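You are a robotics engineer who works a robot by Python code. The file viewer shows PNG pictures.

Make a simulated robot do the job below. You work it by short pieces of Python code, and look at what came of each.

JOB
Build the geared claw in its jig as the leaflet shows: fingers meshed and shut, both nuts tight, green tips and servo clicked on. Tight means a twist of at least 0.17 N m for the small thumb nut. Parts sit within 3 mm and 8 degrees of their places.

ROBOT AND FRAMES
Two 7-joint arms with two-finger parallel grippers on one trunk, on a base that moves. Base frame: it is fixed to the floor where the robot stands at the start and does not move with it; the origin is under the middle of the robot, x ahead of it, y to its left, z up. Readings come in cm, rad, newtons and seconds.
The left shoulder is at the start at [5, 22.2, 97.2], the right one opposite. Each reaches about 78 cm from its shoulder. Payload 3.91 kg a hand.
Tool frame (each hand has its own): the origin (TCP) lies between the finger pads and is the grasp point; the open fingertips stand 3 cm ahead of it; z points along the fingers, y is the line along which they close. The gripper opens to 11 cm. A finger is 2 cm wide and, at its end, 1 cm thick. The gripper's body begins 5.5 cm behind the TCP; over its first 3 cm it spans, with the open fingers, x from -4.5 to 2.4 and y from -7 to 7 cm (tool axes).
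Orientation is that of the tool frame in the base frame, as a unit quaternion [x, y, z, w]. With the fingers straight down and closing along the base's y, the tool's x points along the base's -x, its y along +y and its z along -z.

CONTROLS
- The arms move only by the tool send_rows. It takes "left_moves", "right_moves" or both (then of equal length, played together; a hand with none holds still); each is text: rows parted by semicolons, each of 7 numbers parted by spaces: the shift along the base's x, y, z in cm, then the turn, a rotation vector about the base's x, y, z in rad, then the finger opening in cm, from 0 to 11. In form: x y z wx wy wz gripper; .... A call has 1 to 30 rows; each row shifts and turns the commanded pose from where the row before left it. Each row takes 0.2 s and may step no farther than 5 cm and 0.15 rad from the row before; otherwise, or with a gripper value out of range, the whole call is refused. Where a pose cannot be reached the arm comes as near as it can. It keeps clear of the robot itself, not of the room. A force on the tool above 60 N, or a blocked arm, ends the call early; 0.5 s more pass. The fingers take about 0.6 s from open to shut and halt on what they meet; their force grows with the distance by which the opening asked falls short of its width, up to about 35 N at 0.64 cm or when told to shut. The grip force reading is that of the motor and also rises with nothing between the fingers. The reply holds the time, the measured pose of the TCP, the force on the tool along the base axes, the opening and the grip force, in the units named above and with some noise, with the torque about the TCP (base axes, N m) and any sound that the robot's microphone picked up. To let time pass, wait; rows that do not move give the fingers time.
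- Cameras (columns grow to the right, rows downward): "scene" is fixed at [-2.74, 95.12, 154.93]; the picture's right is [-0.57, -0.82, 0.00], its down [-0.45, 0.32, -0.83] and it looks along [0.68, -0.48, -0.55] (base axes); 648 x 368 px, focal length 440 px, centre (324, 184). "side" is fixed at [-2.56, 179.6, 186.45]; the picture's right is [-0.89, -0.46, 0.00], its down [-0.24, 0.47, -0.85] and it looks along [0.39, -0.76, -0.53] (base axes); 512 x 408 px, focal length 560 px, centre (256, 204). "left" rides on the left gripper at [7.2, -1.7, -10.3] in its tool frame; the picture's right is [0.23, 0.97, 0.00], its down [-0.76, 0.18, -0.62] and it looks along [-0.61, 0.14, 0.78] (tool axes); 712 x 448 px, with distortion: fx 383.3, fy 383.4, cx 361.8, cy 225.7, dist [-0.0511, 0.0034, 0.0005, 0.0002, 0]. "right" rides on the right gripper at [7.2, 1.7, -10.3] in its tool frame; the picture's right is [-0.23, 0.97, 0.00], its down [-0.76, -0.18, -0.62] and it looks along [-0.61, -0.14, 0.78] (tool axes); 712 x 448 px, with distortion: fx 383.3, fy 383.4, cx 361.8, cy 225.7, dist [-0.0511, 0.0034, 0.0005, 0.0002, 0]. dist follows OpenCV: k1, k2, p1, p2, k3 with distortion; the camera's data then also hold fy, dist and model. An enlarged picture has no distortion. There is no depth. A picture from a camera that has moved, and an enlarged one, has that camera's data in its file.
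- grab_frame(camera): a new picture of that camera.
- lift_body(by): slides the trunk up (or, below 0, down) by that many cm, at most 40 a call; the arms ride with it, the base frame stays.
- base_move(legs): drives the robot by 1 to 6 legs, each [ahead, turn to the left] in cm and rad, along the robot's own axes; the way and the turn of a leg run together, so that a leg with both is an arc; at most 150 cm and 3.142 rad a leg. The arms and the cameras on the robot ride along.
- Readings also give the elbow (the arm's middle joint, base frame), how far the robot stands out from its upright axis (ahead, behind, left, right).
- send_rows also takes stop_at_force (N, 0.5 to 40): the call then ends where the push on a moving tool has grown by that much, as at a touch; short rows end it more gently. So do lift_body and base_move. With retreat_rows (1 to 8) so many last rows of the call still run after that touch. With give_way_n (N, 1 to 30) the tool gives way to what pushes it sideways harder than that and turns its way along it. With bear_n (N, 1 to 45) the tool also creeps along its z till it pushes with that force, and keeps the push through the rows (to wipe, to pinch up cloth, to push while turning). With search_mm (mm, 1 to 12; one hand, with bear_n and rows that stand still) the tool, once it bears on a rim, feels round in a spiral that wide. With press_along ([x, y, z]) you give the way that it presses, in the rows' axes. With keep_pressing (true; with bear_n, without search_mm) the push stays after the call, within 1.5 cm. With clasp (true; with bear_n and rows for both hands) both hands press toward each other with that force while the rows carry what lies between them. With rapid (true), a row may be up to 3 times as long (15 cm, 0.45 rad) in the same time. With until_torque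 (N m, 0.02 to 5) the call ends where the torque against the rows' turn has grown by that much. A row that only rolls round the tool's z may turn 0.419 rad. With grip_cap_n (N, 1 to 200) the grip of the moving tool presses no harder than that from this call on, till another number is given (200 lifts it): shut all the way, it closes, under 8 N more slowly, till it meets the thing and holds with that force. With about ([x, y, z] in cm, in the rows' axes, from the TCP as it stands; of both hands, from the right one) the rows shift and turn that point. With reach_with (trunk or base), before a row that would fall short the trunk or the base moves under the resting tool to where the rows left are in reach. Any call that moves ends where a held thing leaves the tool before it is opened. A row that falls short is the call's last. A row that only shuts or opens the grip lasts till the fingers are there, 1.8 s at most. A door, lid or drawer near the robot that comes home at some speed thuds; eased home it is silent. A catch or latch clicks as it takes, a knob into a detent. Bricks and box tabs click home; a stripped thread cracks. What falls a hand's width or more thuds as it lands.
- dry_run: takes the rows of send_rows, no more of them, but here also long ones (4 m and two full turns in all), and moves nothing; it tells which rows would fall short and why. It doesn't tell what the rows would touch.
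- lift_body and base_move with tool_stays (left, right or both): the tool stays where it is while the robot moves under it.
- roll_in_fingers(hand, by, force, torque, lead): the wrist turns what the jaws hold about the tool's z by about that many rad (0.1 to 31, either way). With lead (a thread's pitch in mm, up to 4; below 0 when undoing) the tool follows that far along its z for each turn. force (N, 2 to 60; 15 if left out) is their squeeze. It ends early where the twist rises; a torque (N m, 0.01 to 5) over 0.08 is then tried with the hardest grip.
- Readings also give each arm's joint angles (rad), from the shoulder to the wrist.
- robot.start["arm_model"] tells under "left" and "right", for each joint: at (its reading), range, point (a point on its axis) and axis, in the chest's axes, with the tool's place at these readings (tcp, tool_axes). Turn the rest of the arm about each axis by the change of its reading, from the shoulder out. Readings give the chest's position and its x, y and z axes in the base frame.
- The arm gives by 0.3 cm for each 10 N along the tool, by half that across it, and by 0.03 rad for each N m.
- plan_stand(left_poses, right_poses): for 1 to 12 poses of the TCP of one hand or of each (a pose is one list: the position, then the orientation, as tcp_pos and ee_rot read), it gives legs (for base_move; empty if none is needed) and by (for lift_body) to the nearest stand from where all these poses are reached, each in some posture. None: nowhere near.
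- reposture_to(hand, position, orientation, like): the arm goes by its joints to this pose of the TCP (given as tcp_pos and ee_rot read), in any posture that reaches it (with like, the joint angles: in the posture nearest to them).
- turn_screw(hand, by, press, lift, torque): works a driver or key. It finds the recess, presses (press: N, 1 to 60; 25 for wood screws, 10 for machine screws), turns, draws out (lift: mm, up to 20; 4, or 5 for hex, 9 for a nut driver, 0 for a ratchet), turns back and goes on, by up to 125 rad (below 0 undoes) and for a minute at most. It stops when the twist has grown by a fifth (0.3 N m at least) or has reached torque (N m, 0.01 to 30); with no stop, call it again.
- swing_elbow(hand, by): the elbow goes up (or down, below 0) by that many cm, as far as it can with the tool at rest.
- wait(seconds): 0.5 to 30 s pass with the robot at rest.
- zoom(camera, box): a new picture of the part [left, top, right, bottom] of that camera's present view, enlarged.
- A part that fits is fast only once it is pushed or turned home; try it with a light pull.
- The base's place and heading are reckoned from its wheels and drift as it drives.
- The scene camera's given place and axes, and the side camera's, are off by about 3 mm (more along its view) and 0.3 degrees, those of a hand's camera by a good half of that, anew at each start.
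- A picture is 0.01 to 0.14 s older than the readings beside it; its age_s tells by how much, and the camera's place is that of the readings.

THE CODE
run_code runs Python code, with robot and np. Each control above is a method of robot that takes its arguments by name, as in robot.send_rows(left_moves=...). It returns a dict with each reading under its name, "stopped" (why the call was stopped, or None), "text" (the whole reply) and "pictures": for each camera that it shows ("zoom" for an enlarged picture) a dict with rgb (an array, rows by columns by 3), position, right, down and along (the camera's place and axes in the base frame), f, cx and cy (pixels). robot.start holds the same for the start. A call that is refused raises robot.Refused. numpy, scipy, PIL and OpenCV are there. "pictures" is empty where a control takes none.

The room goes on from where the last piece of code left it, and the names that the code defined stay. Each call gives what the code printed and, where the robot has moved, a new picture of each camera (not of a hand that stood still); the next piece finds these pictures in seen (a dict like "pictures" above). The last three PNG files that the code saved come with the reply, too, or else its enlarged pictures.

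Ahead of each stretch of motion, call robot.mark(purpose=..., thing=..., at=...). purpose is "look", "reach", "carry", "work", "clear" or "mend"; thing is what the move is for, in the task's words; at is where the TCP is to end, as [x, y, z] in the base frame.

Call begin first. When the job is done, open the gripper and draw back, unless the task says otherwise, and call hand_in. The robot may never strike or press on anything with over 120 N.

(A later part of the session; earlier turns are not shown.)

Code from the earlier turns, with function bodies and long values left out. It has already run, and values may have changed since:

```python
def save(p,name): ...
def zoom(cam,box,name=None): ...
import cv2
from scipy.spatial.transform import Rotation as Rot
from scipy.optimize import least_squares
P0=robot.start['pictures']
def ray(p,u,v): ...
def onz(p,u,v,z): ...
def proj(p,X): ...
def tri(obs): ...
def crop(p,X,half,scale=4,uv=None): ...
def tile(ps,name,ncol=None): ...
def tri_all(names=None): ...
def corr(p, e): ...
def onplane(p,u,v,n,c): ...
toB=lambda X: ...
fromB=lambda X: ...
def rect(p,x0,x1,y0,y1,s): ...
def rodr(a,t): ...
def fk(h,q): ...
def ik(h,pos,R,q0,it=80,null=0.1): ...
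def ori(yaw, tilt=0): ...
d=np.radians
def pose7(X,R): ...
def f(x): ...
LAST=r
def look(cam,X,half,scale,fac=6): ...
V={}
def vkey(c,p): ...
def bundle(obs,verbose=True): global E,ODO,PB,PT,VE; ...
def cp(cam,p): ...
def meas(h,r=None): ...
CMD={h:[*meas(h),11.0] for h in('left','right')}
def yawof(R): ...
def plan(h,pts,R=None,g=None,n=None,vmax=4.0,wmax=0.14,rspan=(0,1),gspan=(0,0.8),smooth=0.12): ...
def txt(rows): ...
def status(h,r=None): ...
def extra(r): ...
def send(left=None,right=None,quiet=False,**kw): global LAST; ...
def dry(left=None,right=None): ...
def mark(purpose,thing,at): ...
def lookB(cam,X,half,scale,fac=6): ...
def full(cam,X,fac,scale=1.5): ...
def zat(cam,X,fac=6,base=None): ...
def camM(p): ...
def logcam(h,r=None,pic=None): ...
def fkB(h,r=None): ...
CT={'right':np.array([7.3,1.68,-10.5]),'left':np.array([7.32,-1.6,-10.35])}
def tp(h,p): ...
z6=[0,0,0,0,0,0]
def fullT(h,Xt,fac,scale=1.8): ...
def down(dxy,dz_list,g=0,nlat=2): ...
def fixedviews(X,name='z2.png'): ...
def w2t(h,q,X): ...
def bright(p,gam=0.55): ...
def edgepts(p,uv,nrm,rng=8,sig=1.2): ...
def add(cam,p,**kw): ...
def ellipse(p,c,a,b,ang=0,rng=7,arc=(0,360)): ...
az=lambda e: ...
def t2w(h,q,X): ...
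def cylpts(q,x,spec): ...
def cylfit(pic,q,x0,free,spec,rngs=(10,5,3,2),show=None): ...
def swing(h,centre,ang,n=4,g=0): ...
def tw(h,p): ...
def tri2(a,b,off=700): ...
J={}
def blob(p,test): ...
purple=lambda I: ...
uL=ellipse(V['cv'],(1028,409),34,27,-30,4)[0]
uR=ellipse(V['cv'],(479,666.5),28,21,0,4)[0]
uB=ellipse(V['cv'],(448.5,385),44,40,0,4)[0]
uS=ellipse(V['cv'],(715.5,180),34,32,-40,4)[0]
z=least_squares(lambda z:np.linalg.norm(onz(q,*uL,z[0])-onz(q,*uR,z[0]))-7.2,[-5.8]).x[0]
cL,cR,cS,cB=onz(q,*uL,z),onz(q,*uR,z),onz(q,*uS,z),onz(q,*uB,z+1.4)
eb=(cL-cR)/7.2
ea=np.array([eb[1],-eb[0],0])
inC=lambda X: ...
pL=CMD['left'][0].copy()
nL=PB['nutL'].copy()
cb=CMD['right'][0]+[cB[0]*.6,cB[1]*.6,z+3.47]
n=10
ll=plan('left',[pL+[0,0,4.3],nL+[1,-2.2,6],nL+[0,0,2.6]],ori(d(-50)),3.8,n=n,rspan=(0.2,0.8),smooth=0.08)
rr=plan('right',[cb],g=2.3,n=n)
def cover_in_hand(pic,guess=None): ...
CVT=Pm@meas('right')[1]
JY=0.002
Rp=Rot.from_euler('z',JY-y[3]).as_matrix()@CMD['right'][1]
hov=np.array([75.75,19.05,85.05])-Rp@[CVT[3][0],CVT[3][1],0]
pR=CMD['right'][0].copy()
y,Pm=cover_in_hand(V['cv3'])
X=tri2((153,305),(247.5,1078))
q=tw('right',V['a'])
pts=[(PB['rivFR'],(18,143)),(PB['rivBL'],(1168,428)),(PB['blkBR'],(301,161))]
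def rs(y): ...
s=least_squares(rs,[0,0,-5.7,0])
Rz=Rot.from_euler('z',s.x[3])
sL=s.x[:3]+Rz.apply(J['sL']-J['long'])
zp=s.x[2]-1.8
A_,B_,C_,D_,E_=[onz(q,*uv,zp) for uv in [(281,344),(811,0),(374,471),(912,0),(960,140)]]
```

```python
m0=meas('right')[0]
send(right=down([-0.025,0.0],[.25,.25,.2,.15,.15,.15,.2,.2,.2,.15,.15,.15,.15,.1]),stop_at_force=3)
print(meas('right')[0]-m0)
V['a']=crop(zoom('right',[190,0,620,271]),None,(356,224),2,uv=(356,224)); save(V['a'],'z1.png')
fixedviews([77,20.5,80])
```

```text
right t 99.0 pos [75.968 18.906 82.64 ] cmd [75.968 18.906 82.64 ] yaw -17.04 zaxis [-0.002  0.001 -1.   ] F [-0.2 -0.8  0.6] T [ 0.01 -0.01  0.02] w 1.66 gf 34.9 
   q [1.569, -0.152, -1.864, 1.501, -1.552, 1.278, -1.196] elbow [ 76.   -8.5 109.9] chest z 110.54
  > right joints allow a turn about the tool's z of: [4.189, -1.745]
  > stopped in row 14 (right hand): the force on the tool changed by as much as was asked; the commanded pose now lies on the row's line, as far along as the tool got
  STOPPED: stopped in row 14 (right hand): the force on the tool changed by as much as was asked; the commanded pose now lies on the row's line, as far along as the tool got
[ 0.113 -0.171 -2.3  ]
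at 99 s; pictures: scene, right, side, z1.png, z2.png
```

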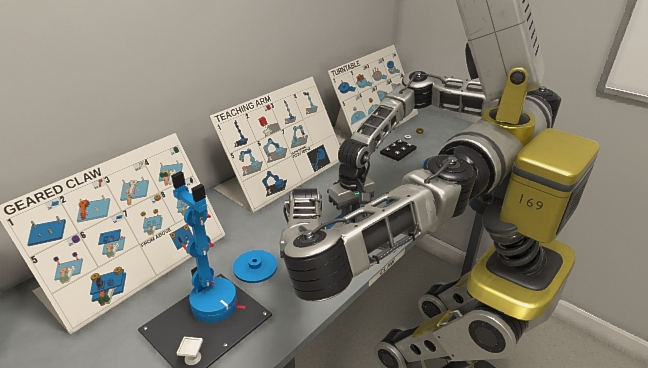

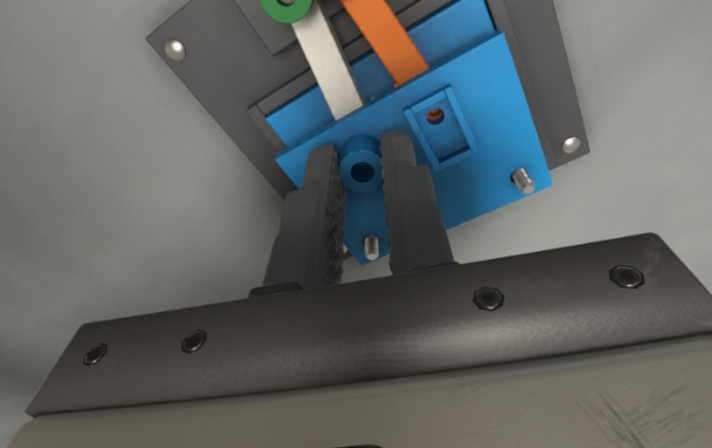

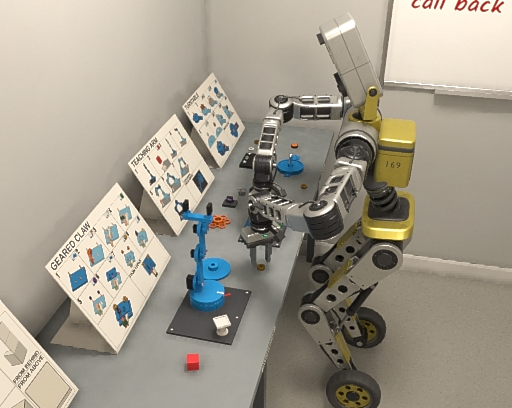

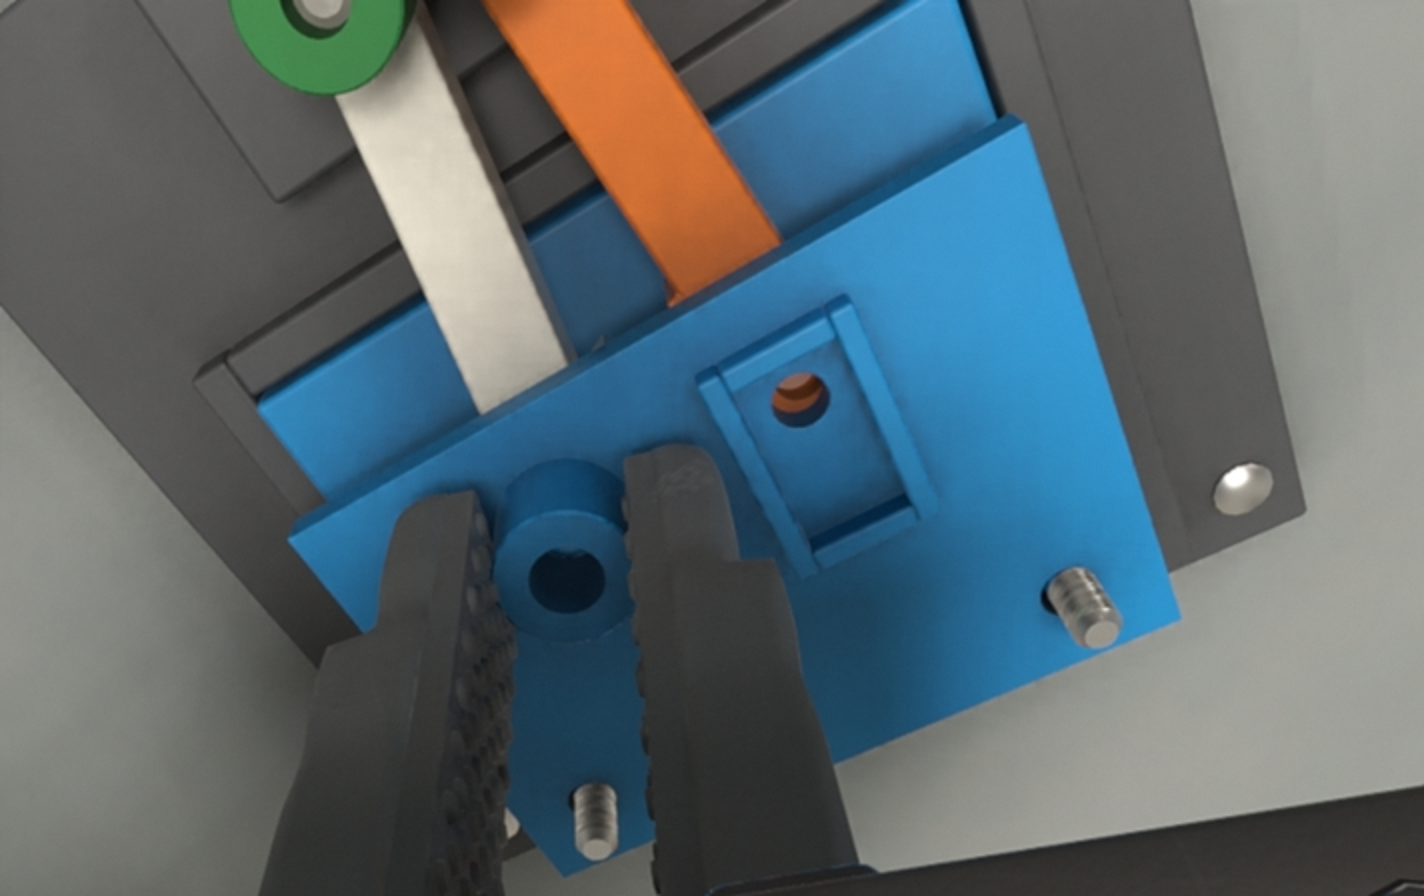

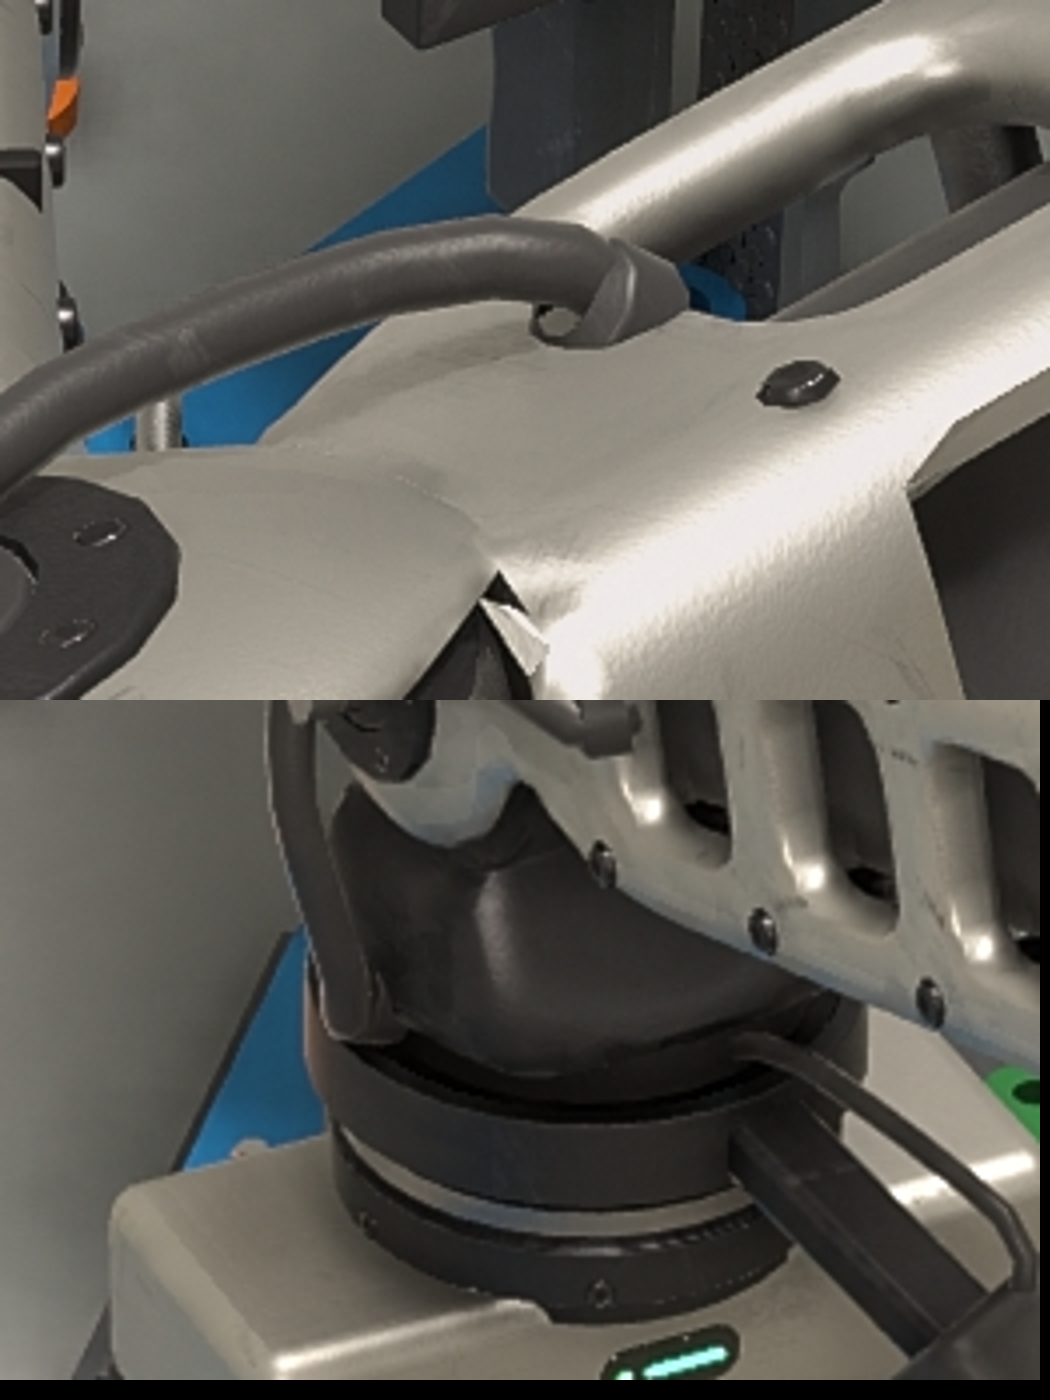

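```python
V['nl']=fullT('left',[0,0,4.9],3.5,1.6); q=tw('left',V['nl'])
gold=lambda I:(I[...,0]>I[...,2]*1.8+10)&(I[...,1]>I[...,2]*1.3+5)
def nuthole(pic,q,z):
    l,t_,w,h_,_=blob(pic,gold); c=onz(q,l+w/2,t_+h_-0.43*w,z)
    x,m=cylfit(pic,q,[*c,0,0,1.1,1.25,0.33],[0,1,7],[('hole',0,350,36)],rngs=(14,6,3,2))
    x2,m2=cylfit(pic,q,x,[6],[('top',130,230,30)],rngs=(12,6,4)); print('nut',x[:3],'hole r %.3f outer %.3f'%(x[7],x2[6]),round(m,2)); return x[:3]
cn=nuthole(V['nl'],q,77.4-meas('left')[0][2])
pR=CMD['right'][0].copy()
nM=PB['nutM'].copy(); print(nM); nM[2]=79.5
n=13
CMD['right'][2]=2.6
rr=plan('right',[pR+[0,0,3],[70,0,85.5],nM+[0.3,1.5,4],nM+[0,0,2.3]],ori(d(-45)),3.8,n=n,rspan=(0.15,0.85),smooth=0.06)
nL=CMD['left'][0]+[cn[0]*0.8,cn[1]*0.8,cn[2]+2.05]
ll=plan('left',[nL],g=3.2,n=n)
t_=robot.dry_run(left_moves=txt(ll),right_moves=txt(rr))['text']; print(t_)
assert 'every row is in reach' in t_
mark('clear','blue cover plate',pR+[0,0,3])
send(right=[z6+[2.6]],quiet=True)
mark('reach','small thumb nuts',nL)
send(left=ll,right=rr)
V['nl']=fullT('left',[0,0,2.4],3.5,1.6); save(V['nl'],'z1.png'); cn=nuthole(V['nl'],tw('left',V['nl']),77.4-meas('left')[0][2]); print(meas('left')[1].T@cn)
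V['nm']=fullT('right',[0,0,4.6],3.5,1.6); save(V['nm'],'z2.png'); cm=nuthole(V['nm'],tw('right',V['nm']),77.4-meas('right')[0][2])
```

```text
nut [-0.042 -0.304 -4.54 ] hole r 0.338 outer 1.249 0.24
[ 66.97  -12.985  77.205]
every row is in reach
left t 102.5 pos [71.237 40.332 79.46 ] cmd [71.151 40.041 79.51 ] yaw -50.33 zaxis [ 0.004  0.002 -1.   ] F [-0.7  0.1 -0.1] T [ 0.02 -0.   -0.01] w 3.16 gf 0.1 
   q [1.583, 1.463, -2.077, 2.236, 1.248, -1.185, -0.038] elbow [ 52.2  58.5 109.9] chest z 110.69
right t 102.5 pos [ 66.701 -12.817  81.95 ] cmd [ 66.97  -12.985  81.8  ] yaw -44.93 zaxis [-0.002  0.001 -1.   ] F [ 0.   0.1 -0.1] T [0.   0.01 0.01] w 3.86 gf 0.0 
   q [1.688, 1.021, -2.189, 2.501, -1.962, 1.218, -0.831] elbow [ 63.7 -39.7 111.6] chest z 110.69
  > left joints allow a turn about the tool's z of: [2.967, -2.967]
  > right joints allow a turn about the tool's z of: [3.84, -2.269]
nut [ 0.046 -0.15  -2.06 ] hole r 0.340 outer 1.256 0.23
[-0.144 -0.069  2.06 ]
nut [ 0.34   0.031 -4.55 ] hole r 0.337 outer 1.246 0.24
at 102 s; pictures: scene, right, left, side, z1.png, z2.png
```

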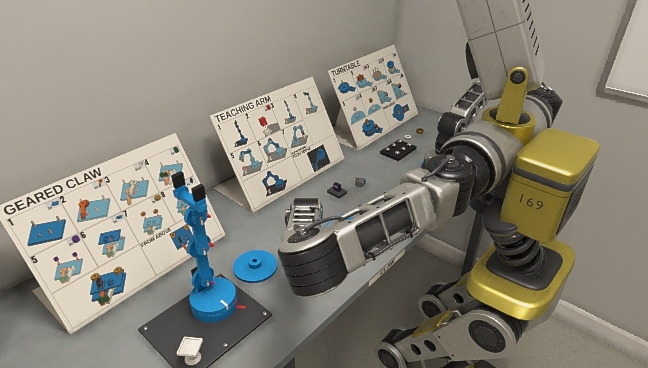

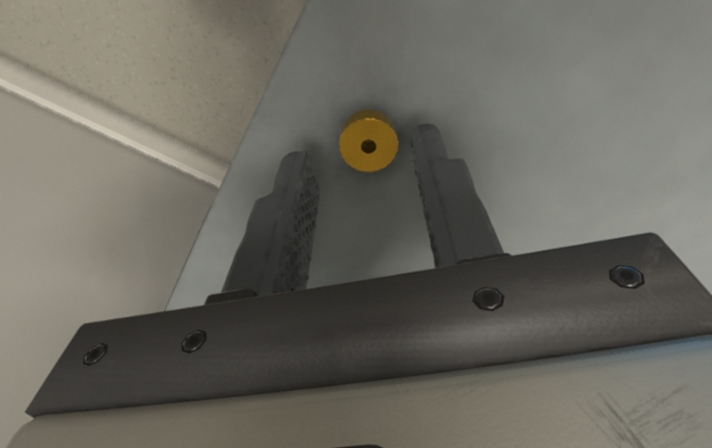

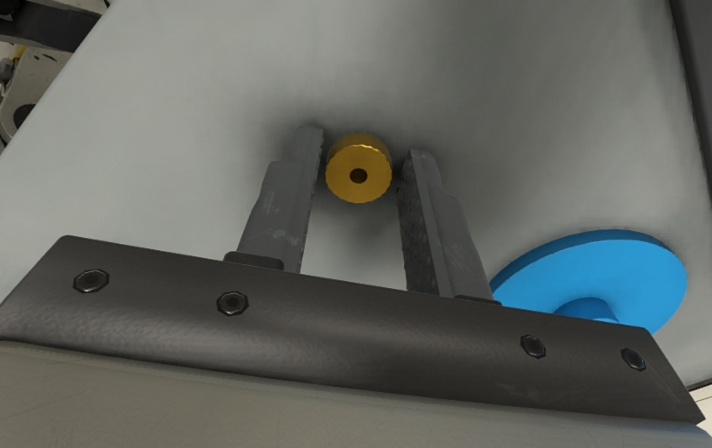

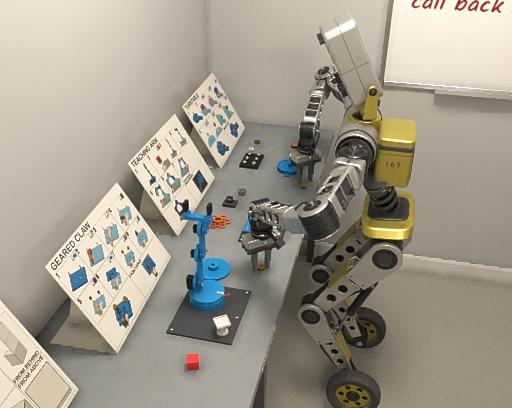

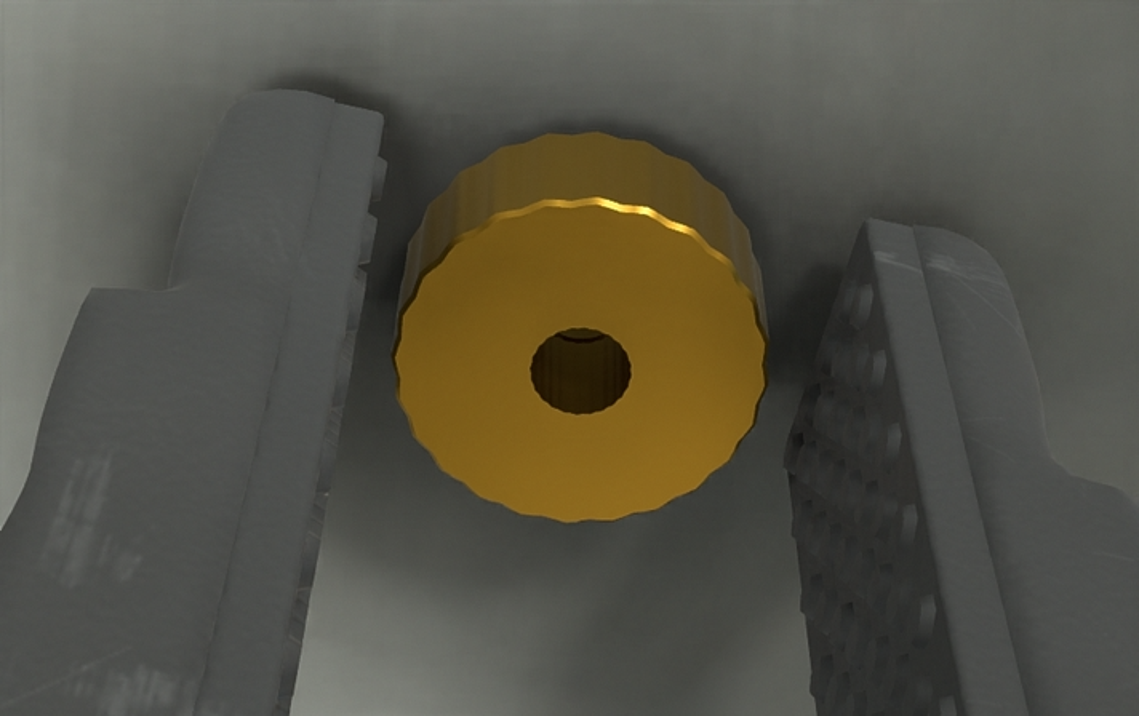

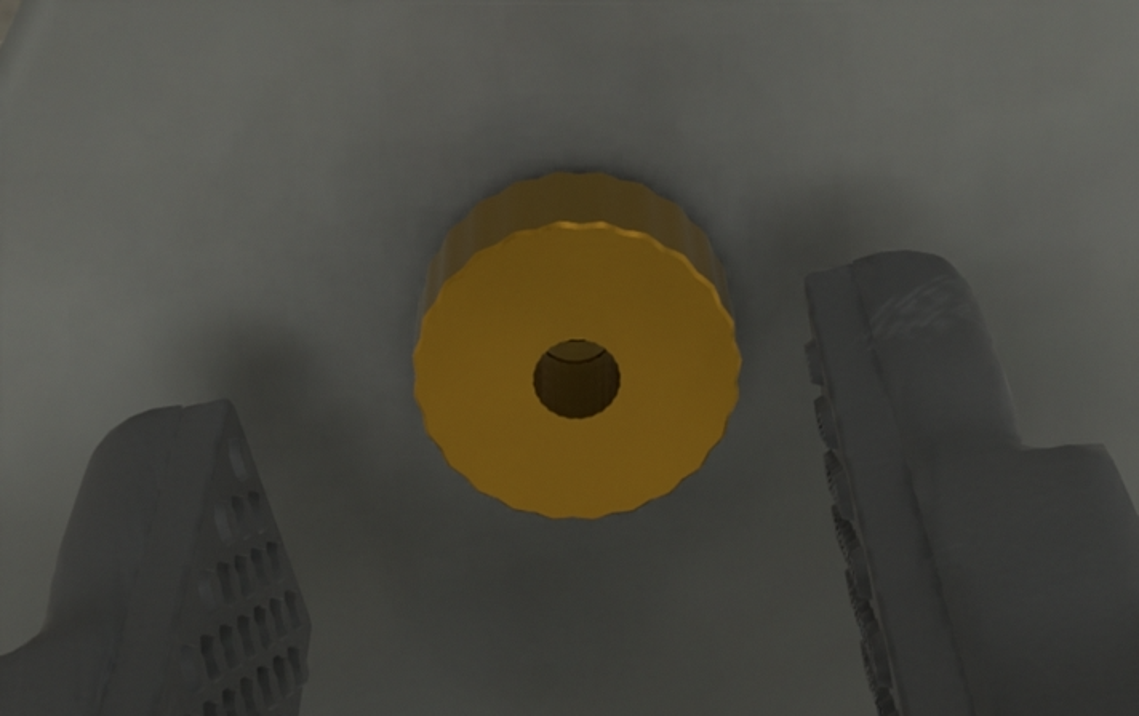

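```python
t=tp('left',V['nl']); print('left corners',[onz(t,*uv,3) for uv in [(384,114),(867,220),(786,437)]],LAST['left_grip_width'])
t=tp('right',V['nm']); print('right corners',[onz(t,*uv,3) for uv in [(805,276),(229,400),(309,617)]],LAST['right_grip_width'])
print('open',[onz(tp('left',P0['left']),*uv,3) for uv in [(215,106.5),(503.5,170.5)]],[onz(tp('right',P0['right']),*uv,3) for uv in [(507,107.5),(220.5,169.5)]])
for h,k,z in[('left','nl',-2.06),('right','nm',-4.55)]:
    q=tw(h,V[k]); c=cn if h=='left' else cm
    m=gold(V[k]['rgb'].astype(float)).astype(np.uint8); cs=max(cv2.findContours(m,cv2.RETR_EXTERNAL,cv2.CHAIN_APPROX_NONE)[0],key=len)[:,0]+.5
    v0=proj(q,c)[1]; W=np.array([onz(q,*uv,z) for uv in cs if uv[1]>v0+10]); r_=np.linalg.norm((W-c)[:,:2],axis=1); print(h,np.percentile(r_,[5,50,95]))
```

```text
left corners [array([ 0.952, -1.678,  3.   ]), array([0.938, 1.712, 3.   ]), array([-0.91 ,  1.667,  3.   ])] 3.16
right corners [array([0.953, 2.068, 3.   ]), array([ 0.944, -1.996,  3.   ]), array([-0.915, -1.975,  3.   ])] 3.86
open [array([ 0.98 , -5.661,  3.   ]), array([0.885, 5.685, 3.   ])] [array([0.973, 5.655, 3.   ]), array([ 0.922, -5.631,  3.   ])]
left [1.233 1.25  1.267]
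right [1.228 1.243 1.261]
at 102 s; pictures: none, as the robot has not moved
```

```python
CT['left']=np.array([7.19,-1.65,-10.2]); CT['right']=np.array([7.17,1.61,-10.27])
ll=np.array([[0.02,-0.08,0,0,0,0,3.2],[0.02,-0.07,0,0,0,0,3.2],z6+[2.9],z6+[2.6],z6+[0],z6+[0]])
rr=plan('right',[CMD['right'][0]+[0.28,-0.02,-2.48]],g=3.2,n=6)
send(left=ll,right=rr)
def nutpose(h,name=None):
    pic=fullT(h,[0,0,2.4],3.5,1.6); V['n'+h]=pic; q=tw(h,pic)
    if name: save(pic,name)
    c=meas(h)[1]@[0,0,2.07]; u,v=proj(q,c); I=pic['rgb'].astype(float)[...,0]
    sub=I[int(v)-90:int(v)+90,int(u)-90:int(u)+90]; m=(sub<0.62*np.median(sub)).astype(np.uint8)
    n,lab,st,ce=cv2.connectedComponentsWithStats(m); k=1+st[1:,4].argmax(); uv=st[k,:2]+st[k,2:4]/2+[int(u)-90,int(v)-90]
    x,m=cylfit(pic,q,[*onz(q,*uv,c[2]),0,0,1.1,1.25,0.335],[0,1,7],[('hole',0,350,36)],rngs=(8,4,2))
    print(h,'nut in tool',meas(h)[1].T@x[:3],'hole r %.3f'%x[7],round(m,2)); return x[:3]
cn=nutpose('left','z1.png'); cm=nutpose('right','z2.png')
```

```text
left t 104.0 pos [71.411 40.074 79.44 ] cmd [71.191 39.891 79.51 ] yaw -50.33 zaxis [ 0.004  0.002 -1.   ] F [ 0.8 -0.1 -0.3] T [ 0.02 -0.   -0.03] w 2.36 gf 34.7 
   q [1.585, 1.459, -2.072, 2.239, 1.253, -1.192, -0.033] elbow [ 52.2  59.  109.5] chest z 110.42
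right t 104.0 pos [ 66.989 -13.071  79.41 ] cmd [ 67.25  -13.005  79.32 ] yaw -44.96 zaxis [ 0.  0. -1.] F [-0.4 -0.4  0.3] T [-0.04  0.01  0.04] w 3.28 gf 0.0 
   q [1.588, 1.007, -2.175, 2.449, -2.039, 1.201, -0.831] elbow [ 64.1 -39.3 109.7] chest z 110.42
  > left joints allow a turn about the tool's z of: [2.967, -2.967]
  > right joints allow a turn about the tool's z of: [4.014, -2.269]
left nut in tool [-0.017 -0.008  2.07 ] hole r 0.336 0.25
right nut in tool [0.045 0.066 2.07 ] hole r 0.334 0.24
at 104 s; pictures: scene, right, left, side, z1.png, z2.png
```

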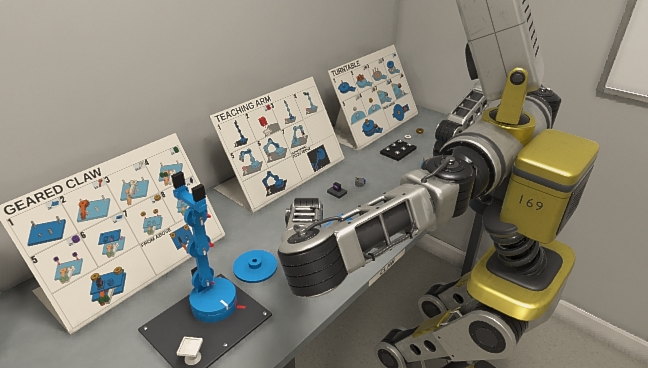

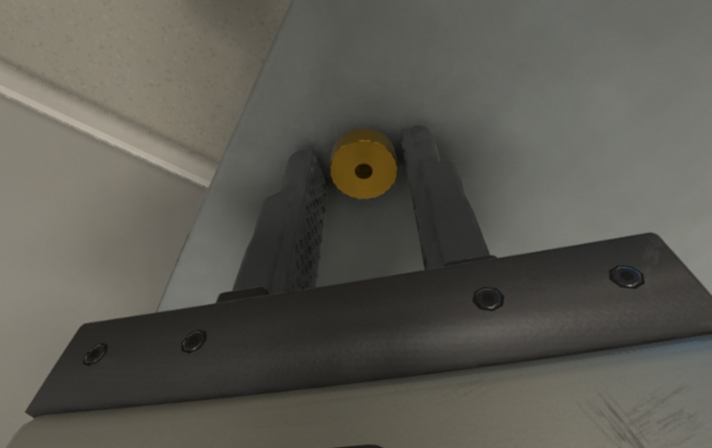

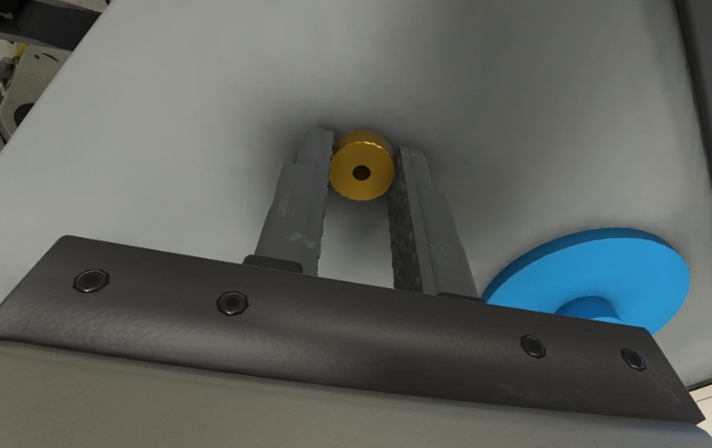

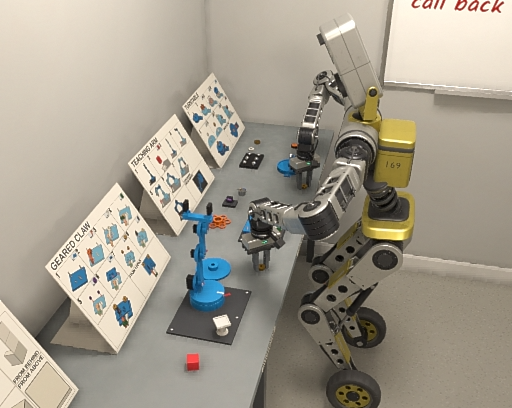

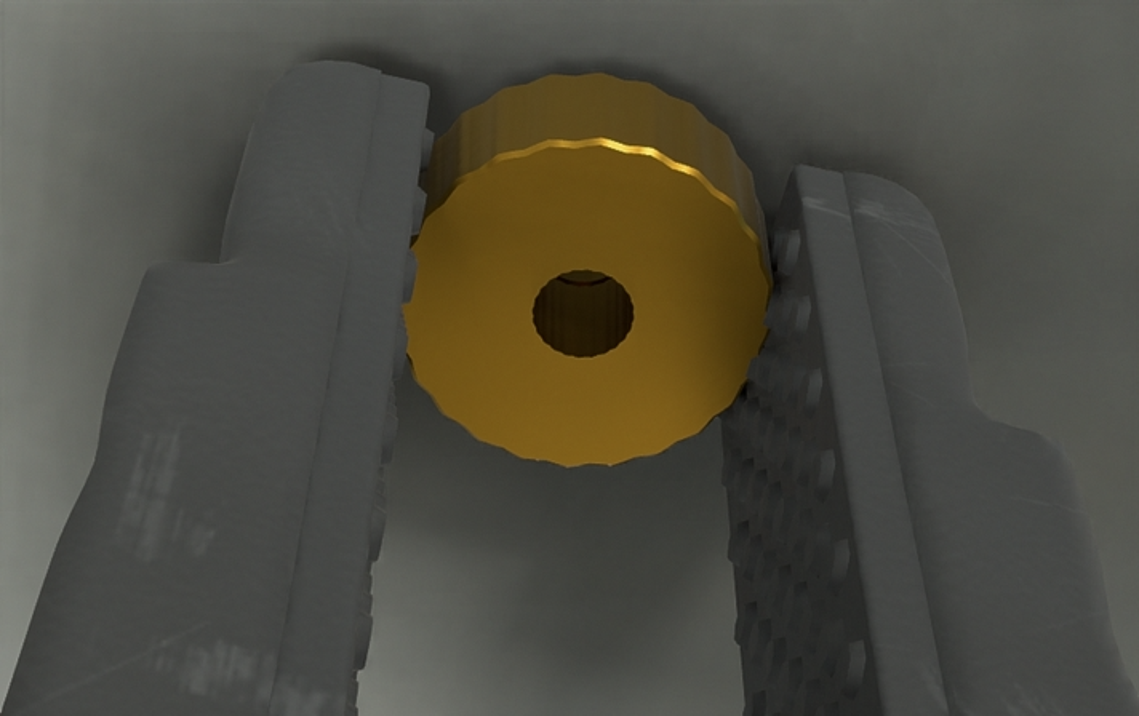

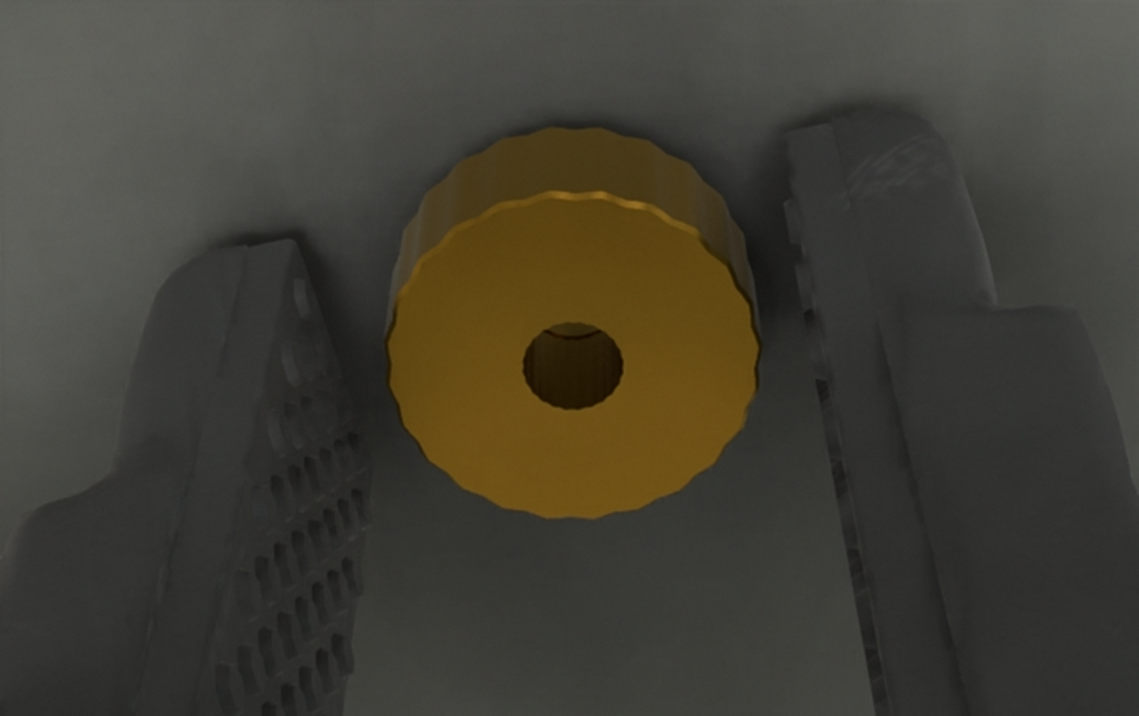

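```python
pL=CMD['left'][0].copy(); hov=np.array([79.86,24.15,84.4])
ll=plan('left',[pL+[0,0,4],hov+[-1.3,2.3,2.4],hov+[0,0,1.5],hov],ori(d(-35)),vmax=3.2,rspan=(0.1,0.8),smooth=0.06)
rr=np.array([z6+[g] for g in [2.9,2.6]+[0]*(len(ll)-2)])
mark('carry','small thumb nut',hov-[0,0,1])
send(left=ll,right=rr)
cn=nutpose('left'); cm=nutpose('right')
V['a']=crop(zoom('left',[120,0,550,271]),None,(356,224),2,uv=(356,224)); save(V['a'],'z1.png')
fixedviews([78.5,22,80])
```

```text
left t 106.4 pos [79.793 24.56  84.23 ] cmd [79.86 24.15 84.4 ] yaw -35.39 zaxis [ 0.005  0.002 -1.   ] F [-0.9  0.3 -1.2] T [0.04 0.02 0.04] w 2.36 gf 35.6 
   q [1.623, 0.826, -1.895, 2.044, 1.464, -1.3, 0.613] elbow [ 68.6  50.  111.2] chest z 110.62
right t 106.4 pos [ 66.994 -13.052  79.4  ] cmd [ 67.25  -13.005  79.32 ] yaw -44.82 zaxis [-0.001 -0.002 -1.   ] F [ 0.1 -0.6  0.4] T [ 0.01  0.01 -0.01] w 2.38 gf 35.0 
   q [1.585, 1.005, -2.176, 2.447, -2.044, 1.199, -0.831] elbow [ 64.1 -39.4 109.8] chest z 110.62
  > left joints allow a turn about the tool's z of: [3.491, -2.443]
  > right joints allow a turn about the tool's z of: [4.014, -2.269]
left nut in tool [-0.016 -0.008  2.07 ] hole r 0.337 0.22
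right nut in tool [ 0.036 -0.001  2.07 ] hole r 0.334 0.25
at 106 s; pictures: scene, right, left, side, z1.png, z2.png
```

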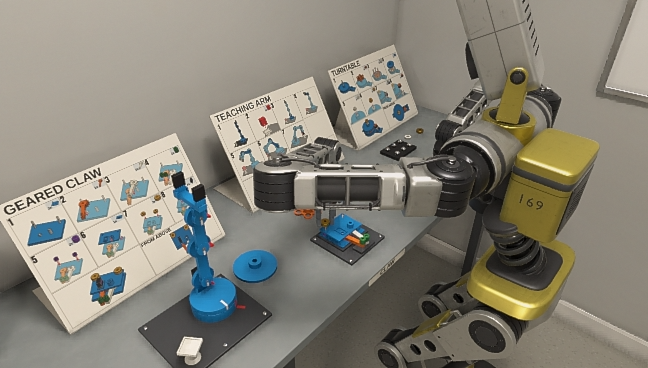

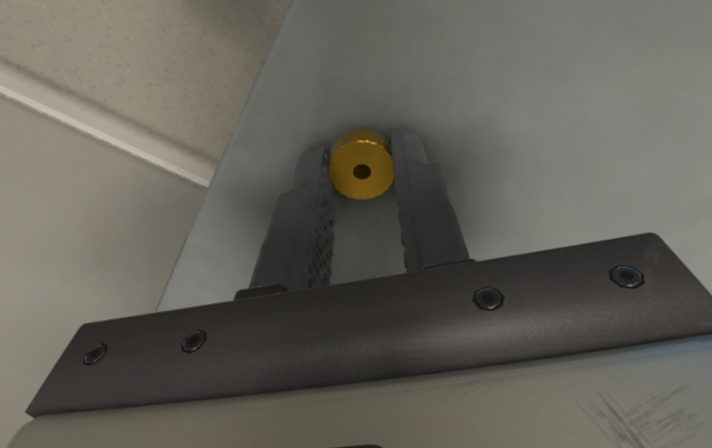

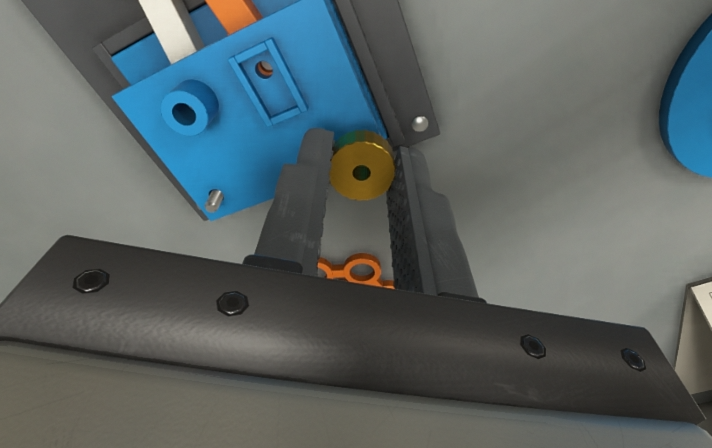

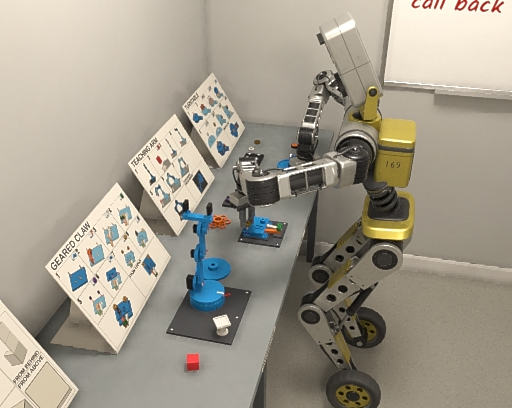

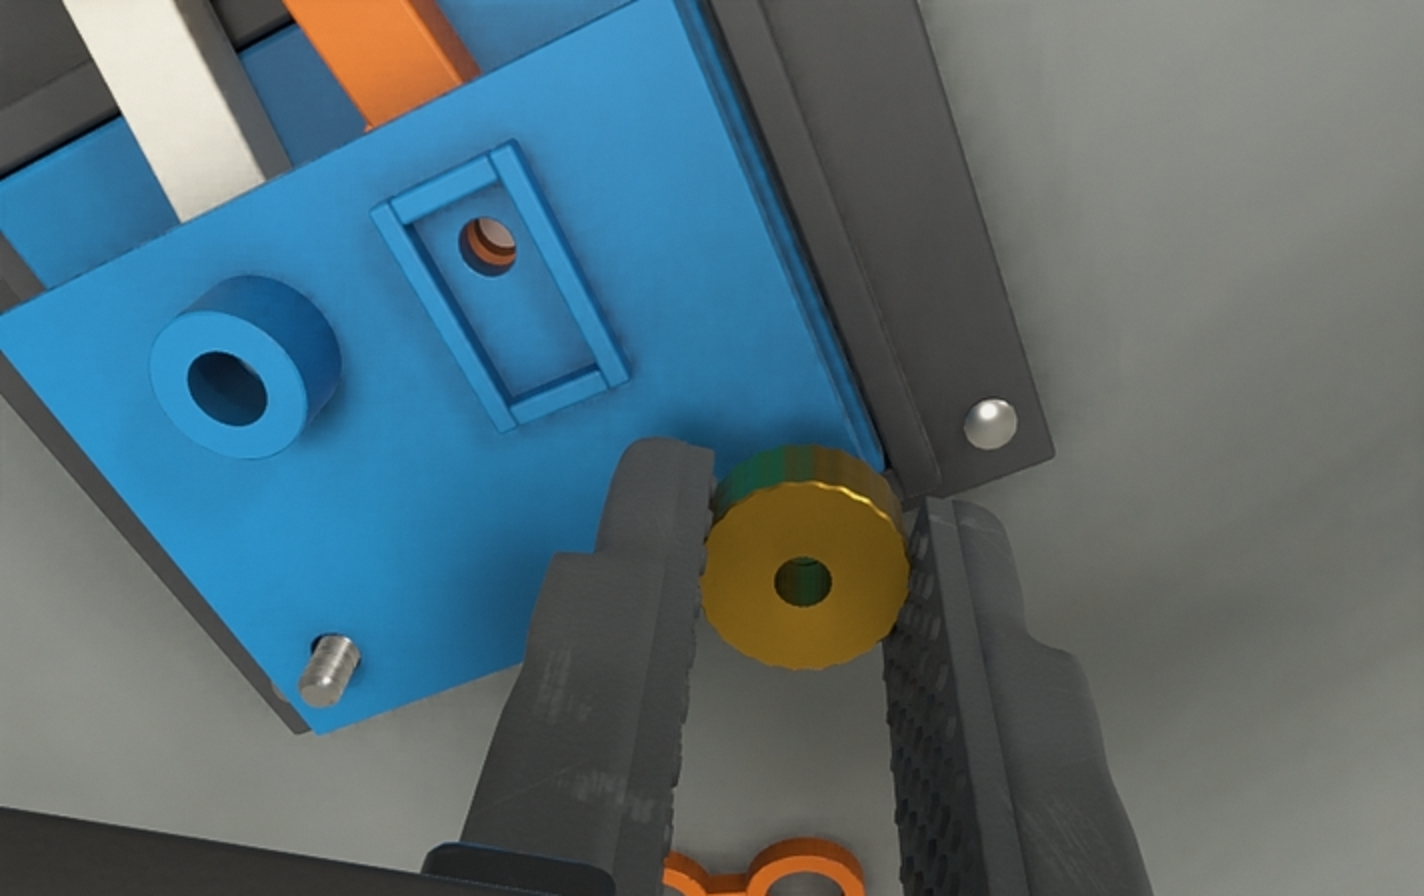

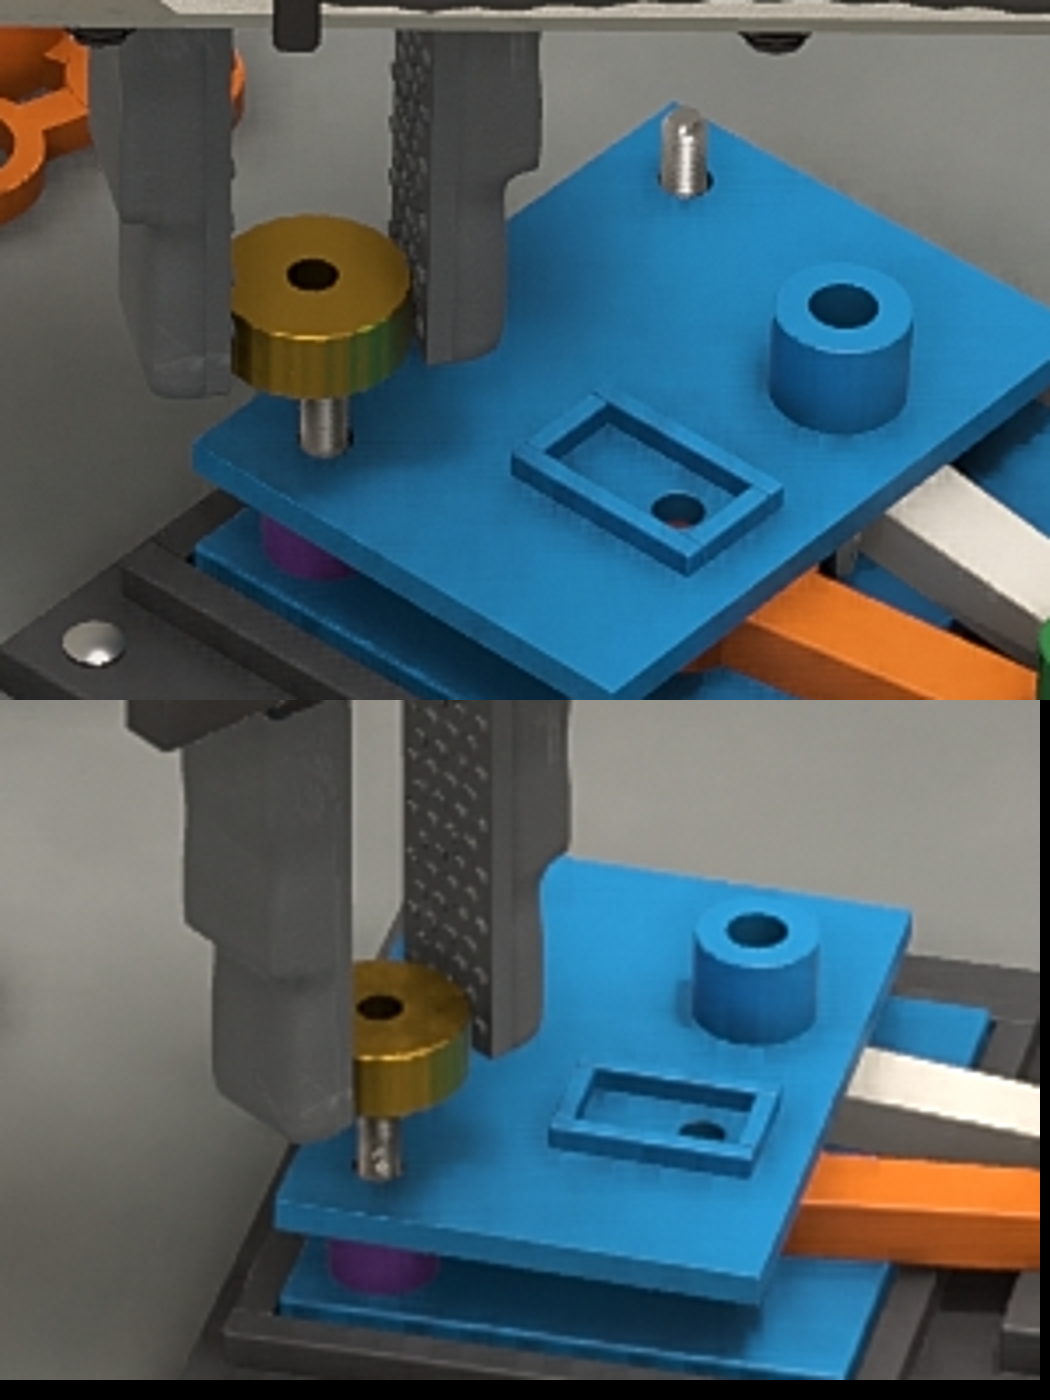

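```python
X=tri2((313,274),(379,1007)); Sb=tri2((323.5,441),(379.5,1168)); print('nut',X,'stud',Sb,Sb-X)
J['sR']=tri2((686,116),(0,0)) if False else J['sR']
print('boss',tri2((843.5,305),(757.5,930)),'servo hole',tri2((678,510),(702,1134)))
def coverfit(h,pic,feats):
    q=tw(h,pic)
    def rs(y): return np.concatenate([proj(q,y[:3]+Rot.from_euler('z',y[3]).apply(P_))-uv for P_,uv in feats])
    s=least_squares(rs,[-4,-3,-5,0]); y=s.x; f=lambda P_:y[:3]+Rot.from_euler('z',y[3]).apply(P_)
    print('cover yaw %.2f'%np.degrees(y[3]),'res',abs(s.fun).max().round(1),'hole L',f([4.2,5.2,0]),'hole R',f([4.2,-2,0]),'servo hole',f([0,3.2,0])); return y,f
y,f=coverfit('left',V['a'],[([0,0,1.4],(227.5,388.5)),([0,3.2,0],(487.5,246)),([5.4,-3.2,0],(317,737))]); print(cn)
print('stud R top',onz(tw('left',V['a']),318,694,y[2]+1.2))
```

```text
nut [79.863 24.564 82.012] stud [79.971 24.213 79.033] [ 0.108 -0.351 -2.979]
boss [75.771 18.934 80.367] servo hole [75.791 22.154 78.957]
cover yaw -0.18 res 2.1 hole L [ 0.102 -0.355 -4.877] hole R [ 0.08  -7.554 -4.877] servo hole [-4.104 -2.341 -4.877]
[ 0.02  -0.012 -2.07 ]
stud R top [ 0.018 -7.374 -3.677]
at 106 s; pictures: none, as the robot has not moved
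```

```python
send(left=down([0.07,-0.29],[.04,.04,.1,.1]))
V['a']=crop(zoom('left',[120,0,550,271]),None,(356,224),2,uv=(356,224))
def coverauto(h,pic,y0,use=(0,1)):
    q=tw(h,pic); feats=[]
    for P_,rad in [[([0,0,1.4],0.452),([0,3.2,0],0.34)][k] for k in use]:
        X=y0[:3]+Rot.from_euler('z',y0[3]).apply(P_)
        x,m=cylfit(pic,q,[*X,0,0,0.4,1,rad],[0,1],[('hole',0,350,36)],rngs=(9,5,3,2)); feats.append((P_,proj(q,x[:3]))); print('  edge fit',round(m,2),end='')
    return coverfit(h,pic,feats)
y,f=coverauto('left',V['a'],y+[-.08,.32,.28,0])
fixedviews([78.5,22,80])
```

```text
left t 107.3 pos [79.966 24.169 84.08 ] cmd [79.93 23.86 84.12] yaw -35.39 zaxis [ 0.005  0.002 -1.   ] F [-0.3 -0.  -0.4] T [-0.02  0.01 -0.03] w 2.36 gf 35.2 
   q [1.618, 0.81, -1.894, 2.037, 1.461, -1.299, 0.621] elbow [ 68.9  49.4 111. ] chest z 110.62
  > left joints allow a turn about the tool's z of: [3.491, -2.269]
  edge fit 0.62  edge fit 0.27cover yaw -0.23 res 0.0 hole L [ 0.061 -0.047 -4.93 ] hole R [ 0.031 -7.247 -4.93 ] servo hole [-4.148 -2.03  -4.93 ]
at 107 s; pictures: scene, left, side, z2.png
```

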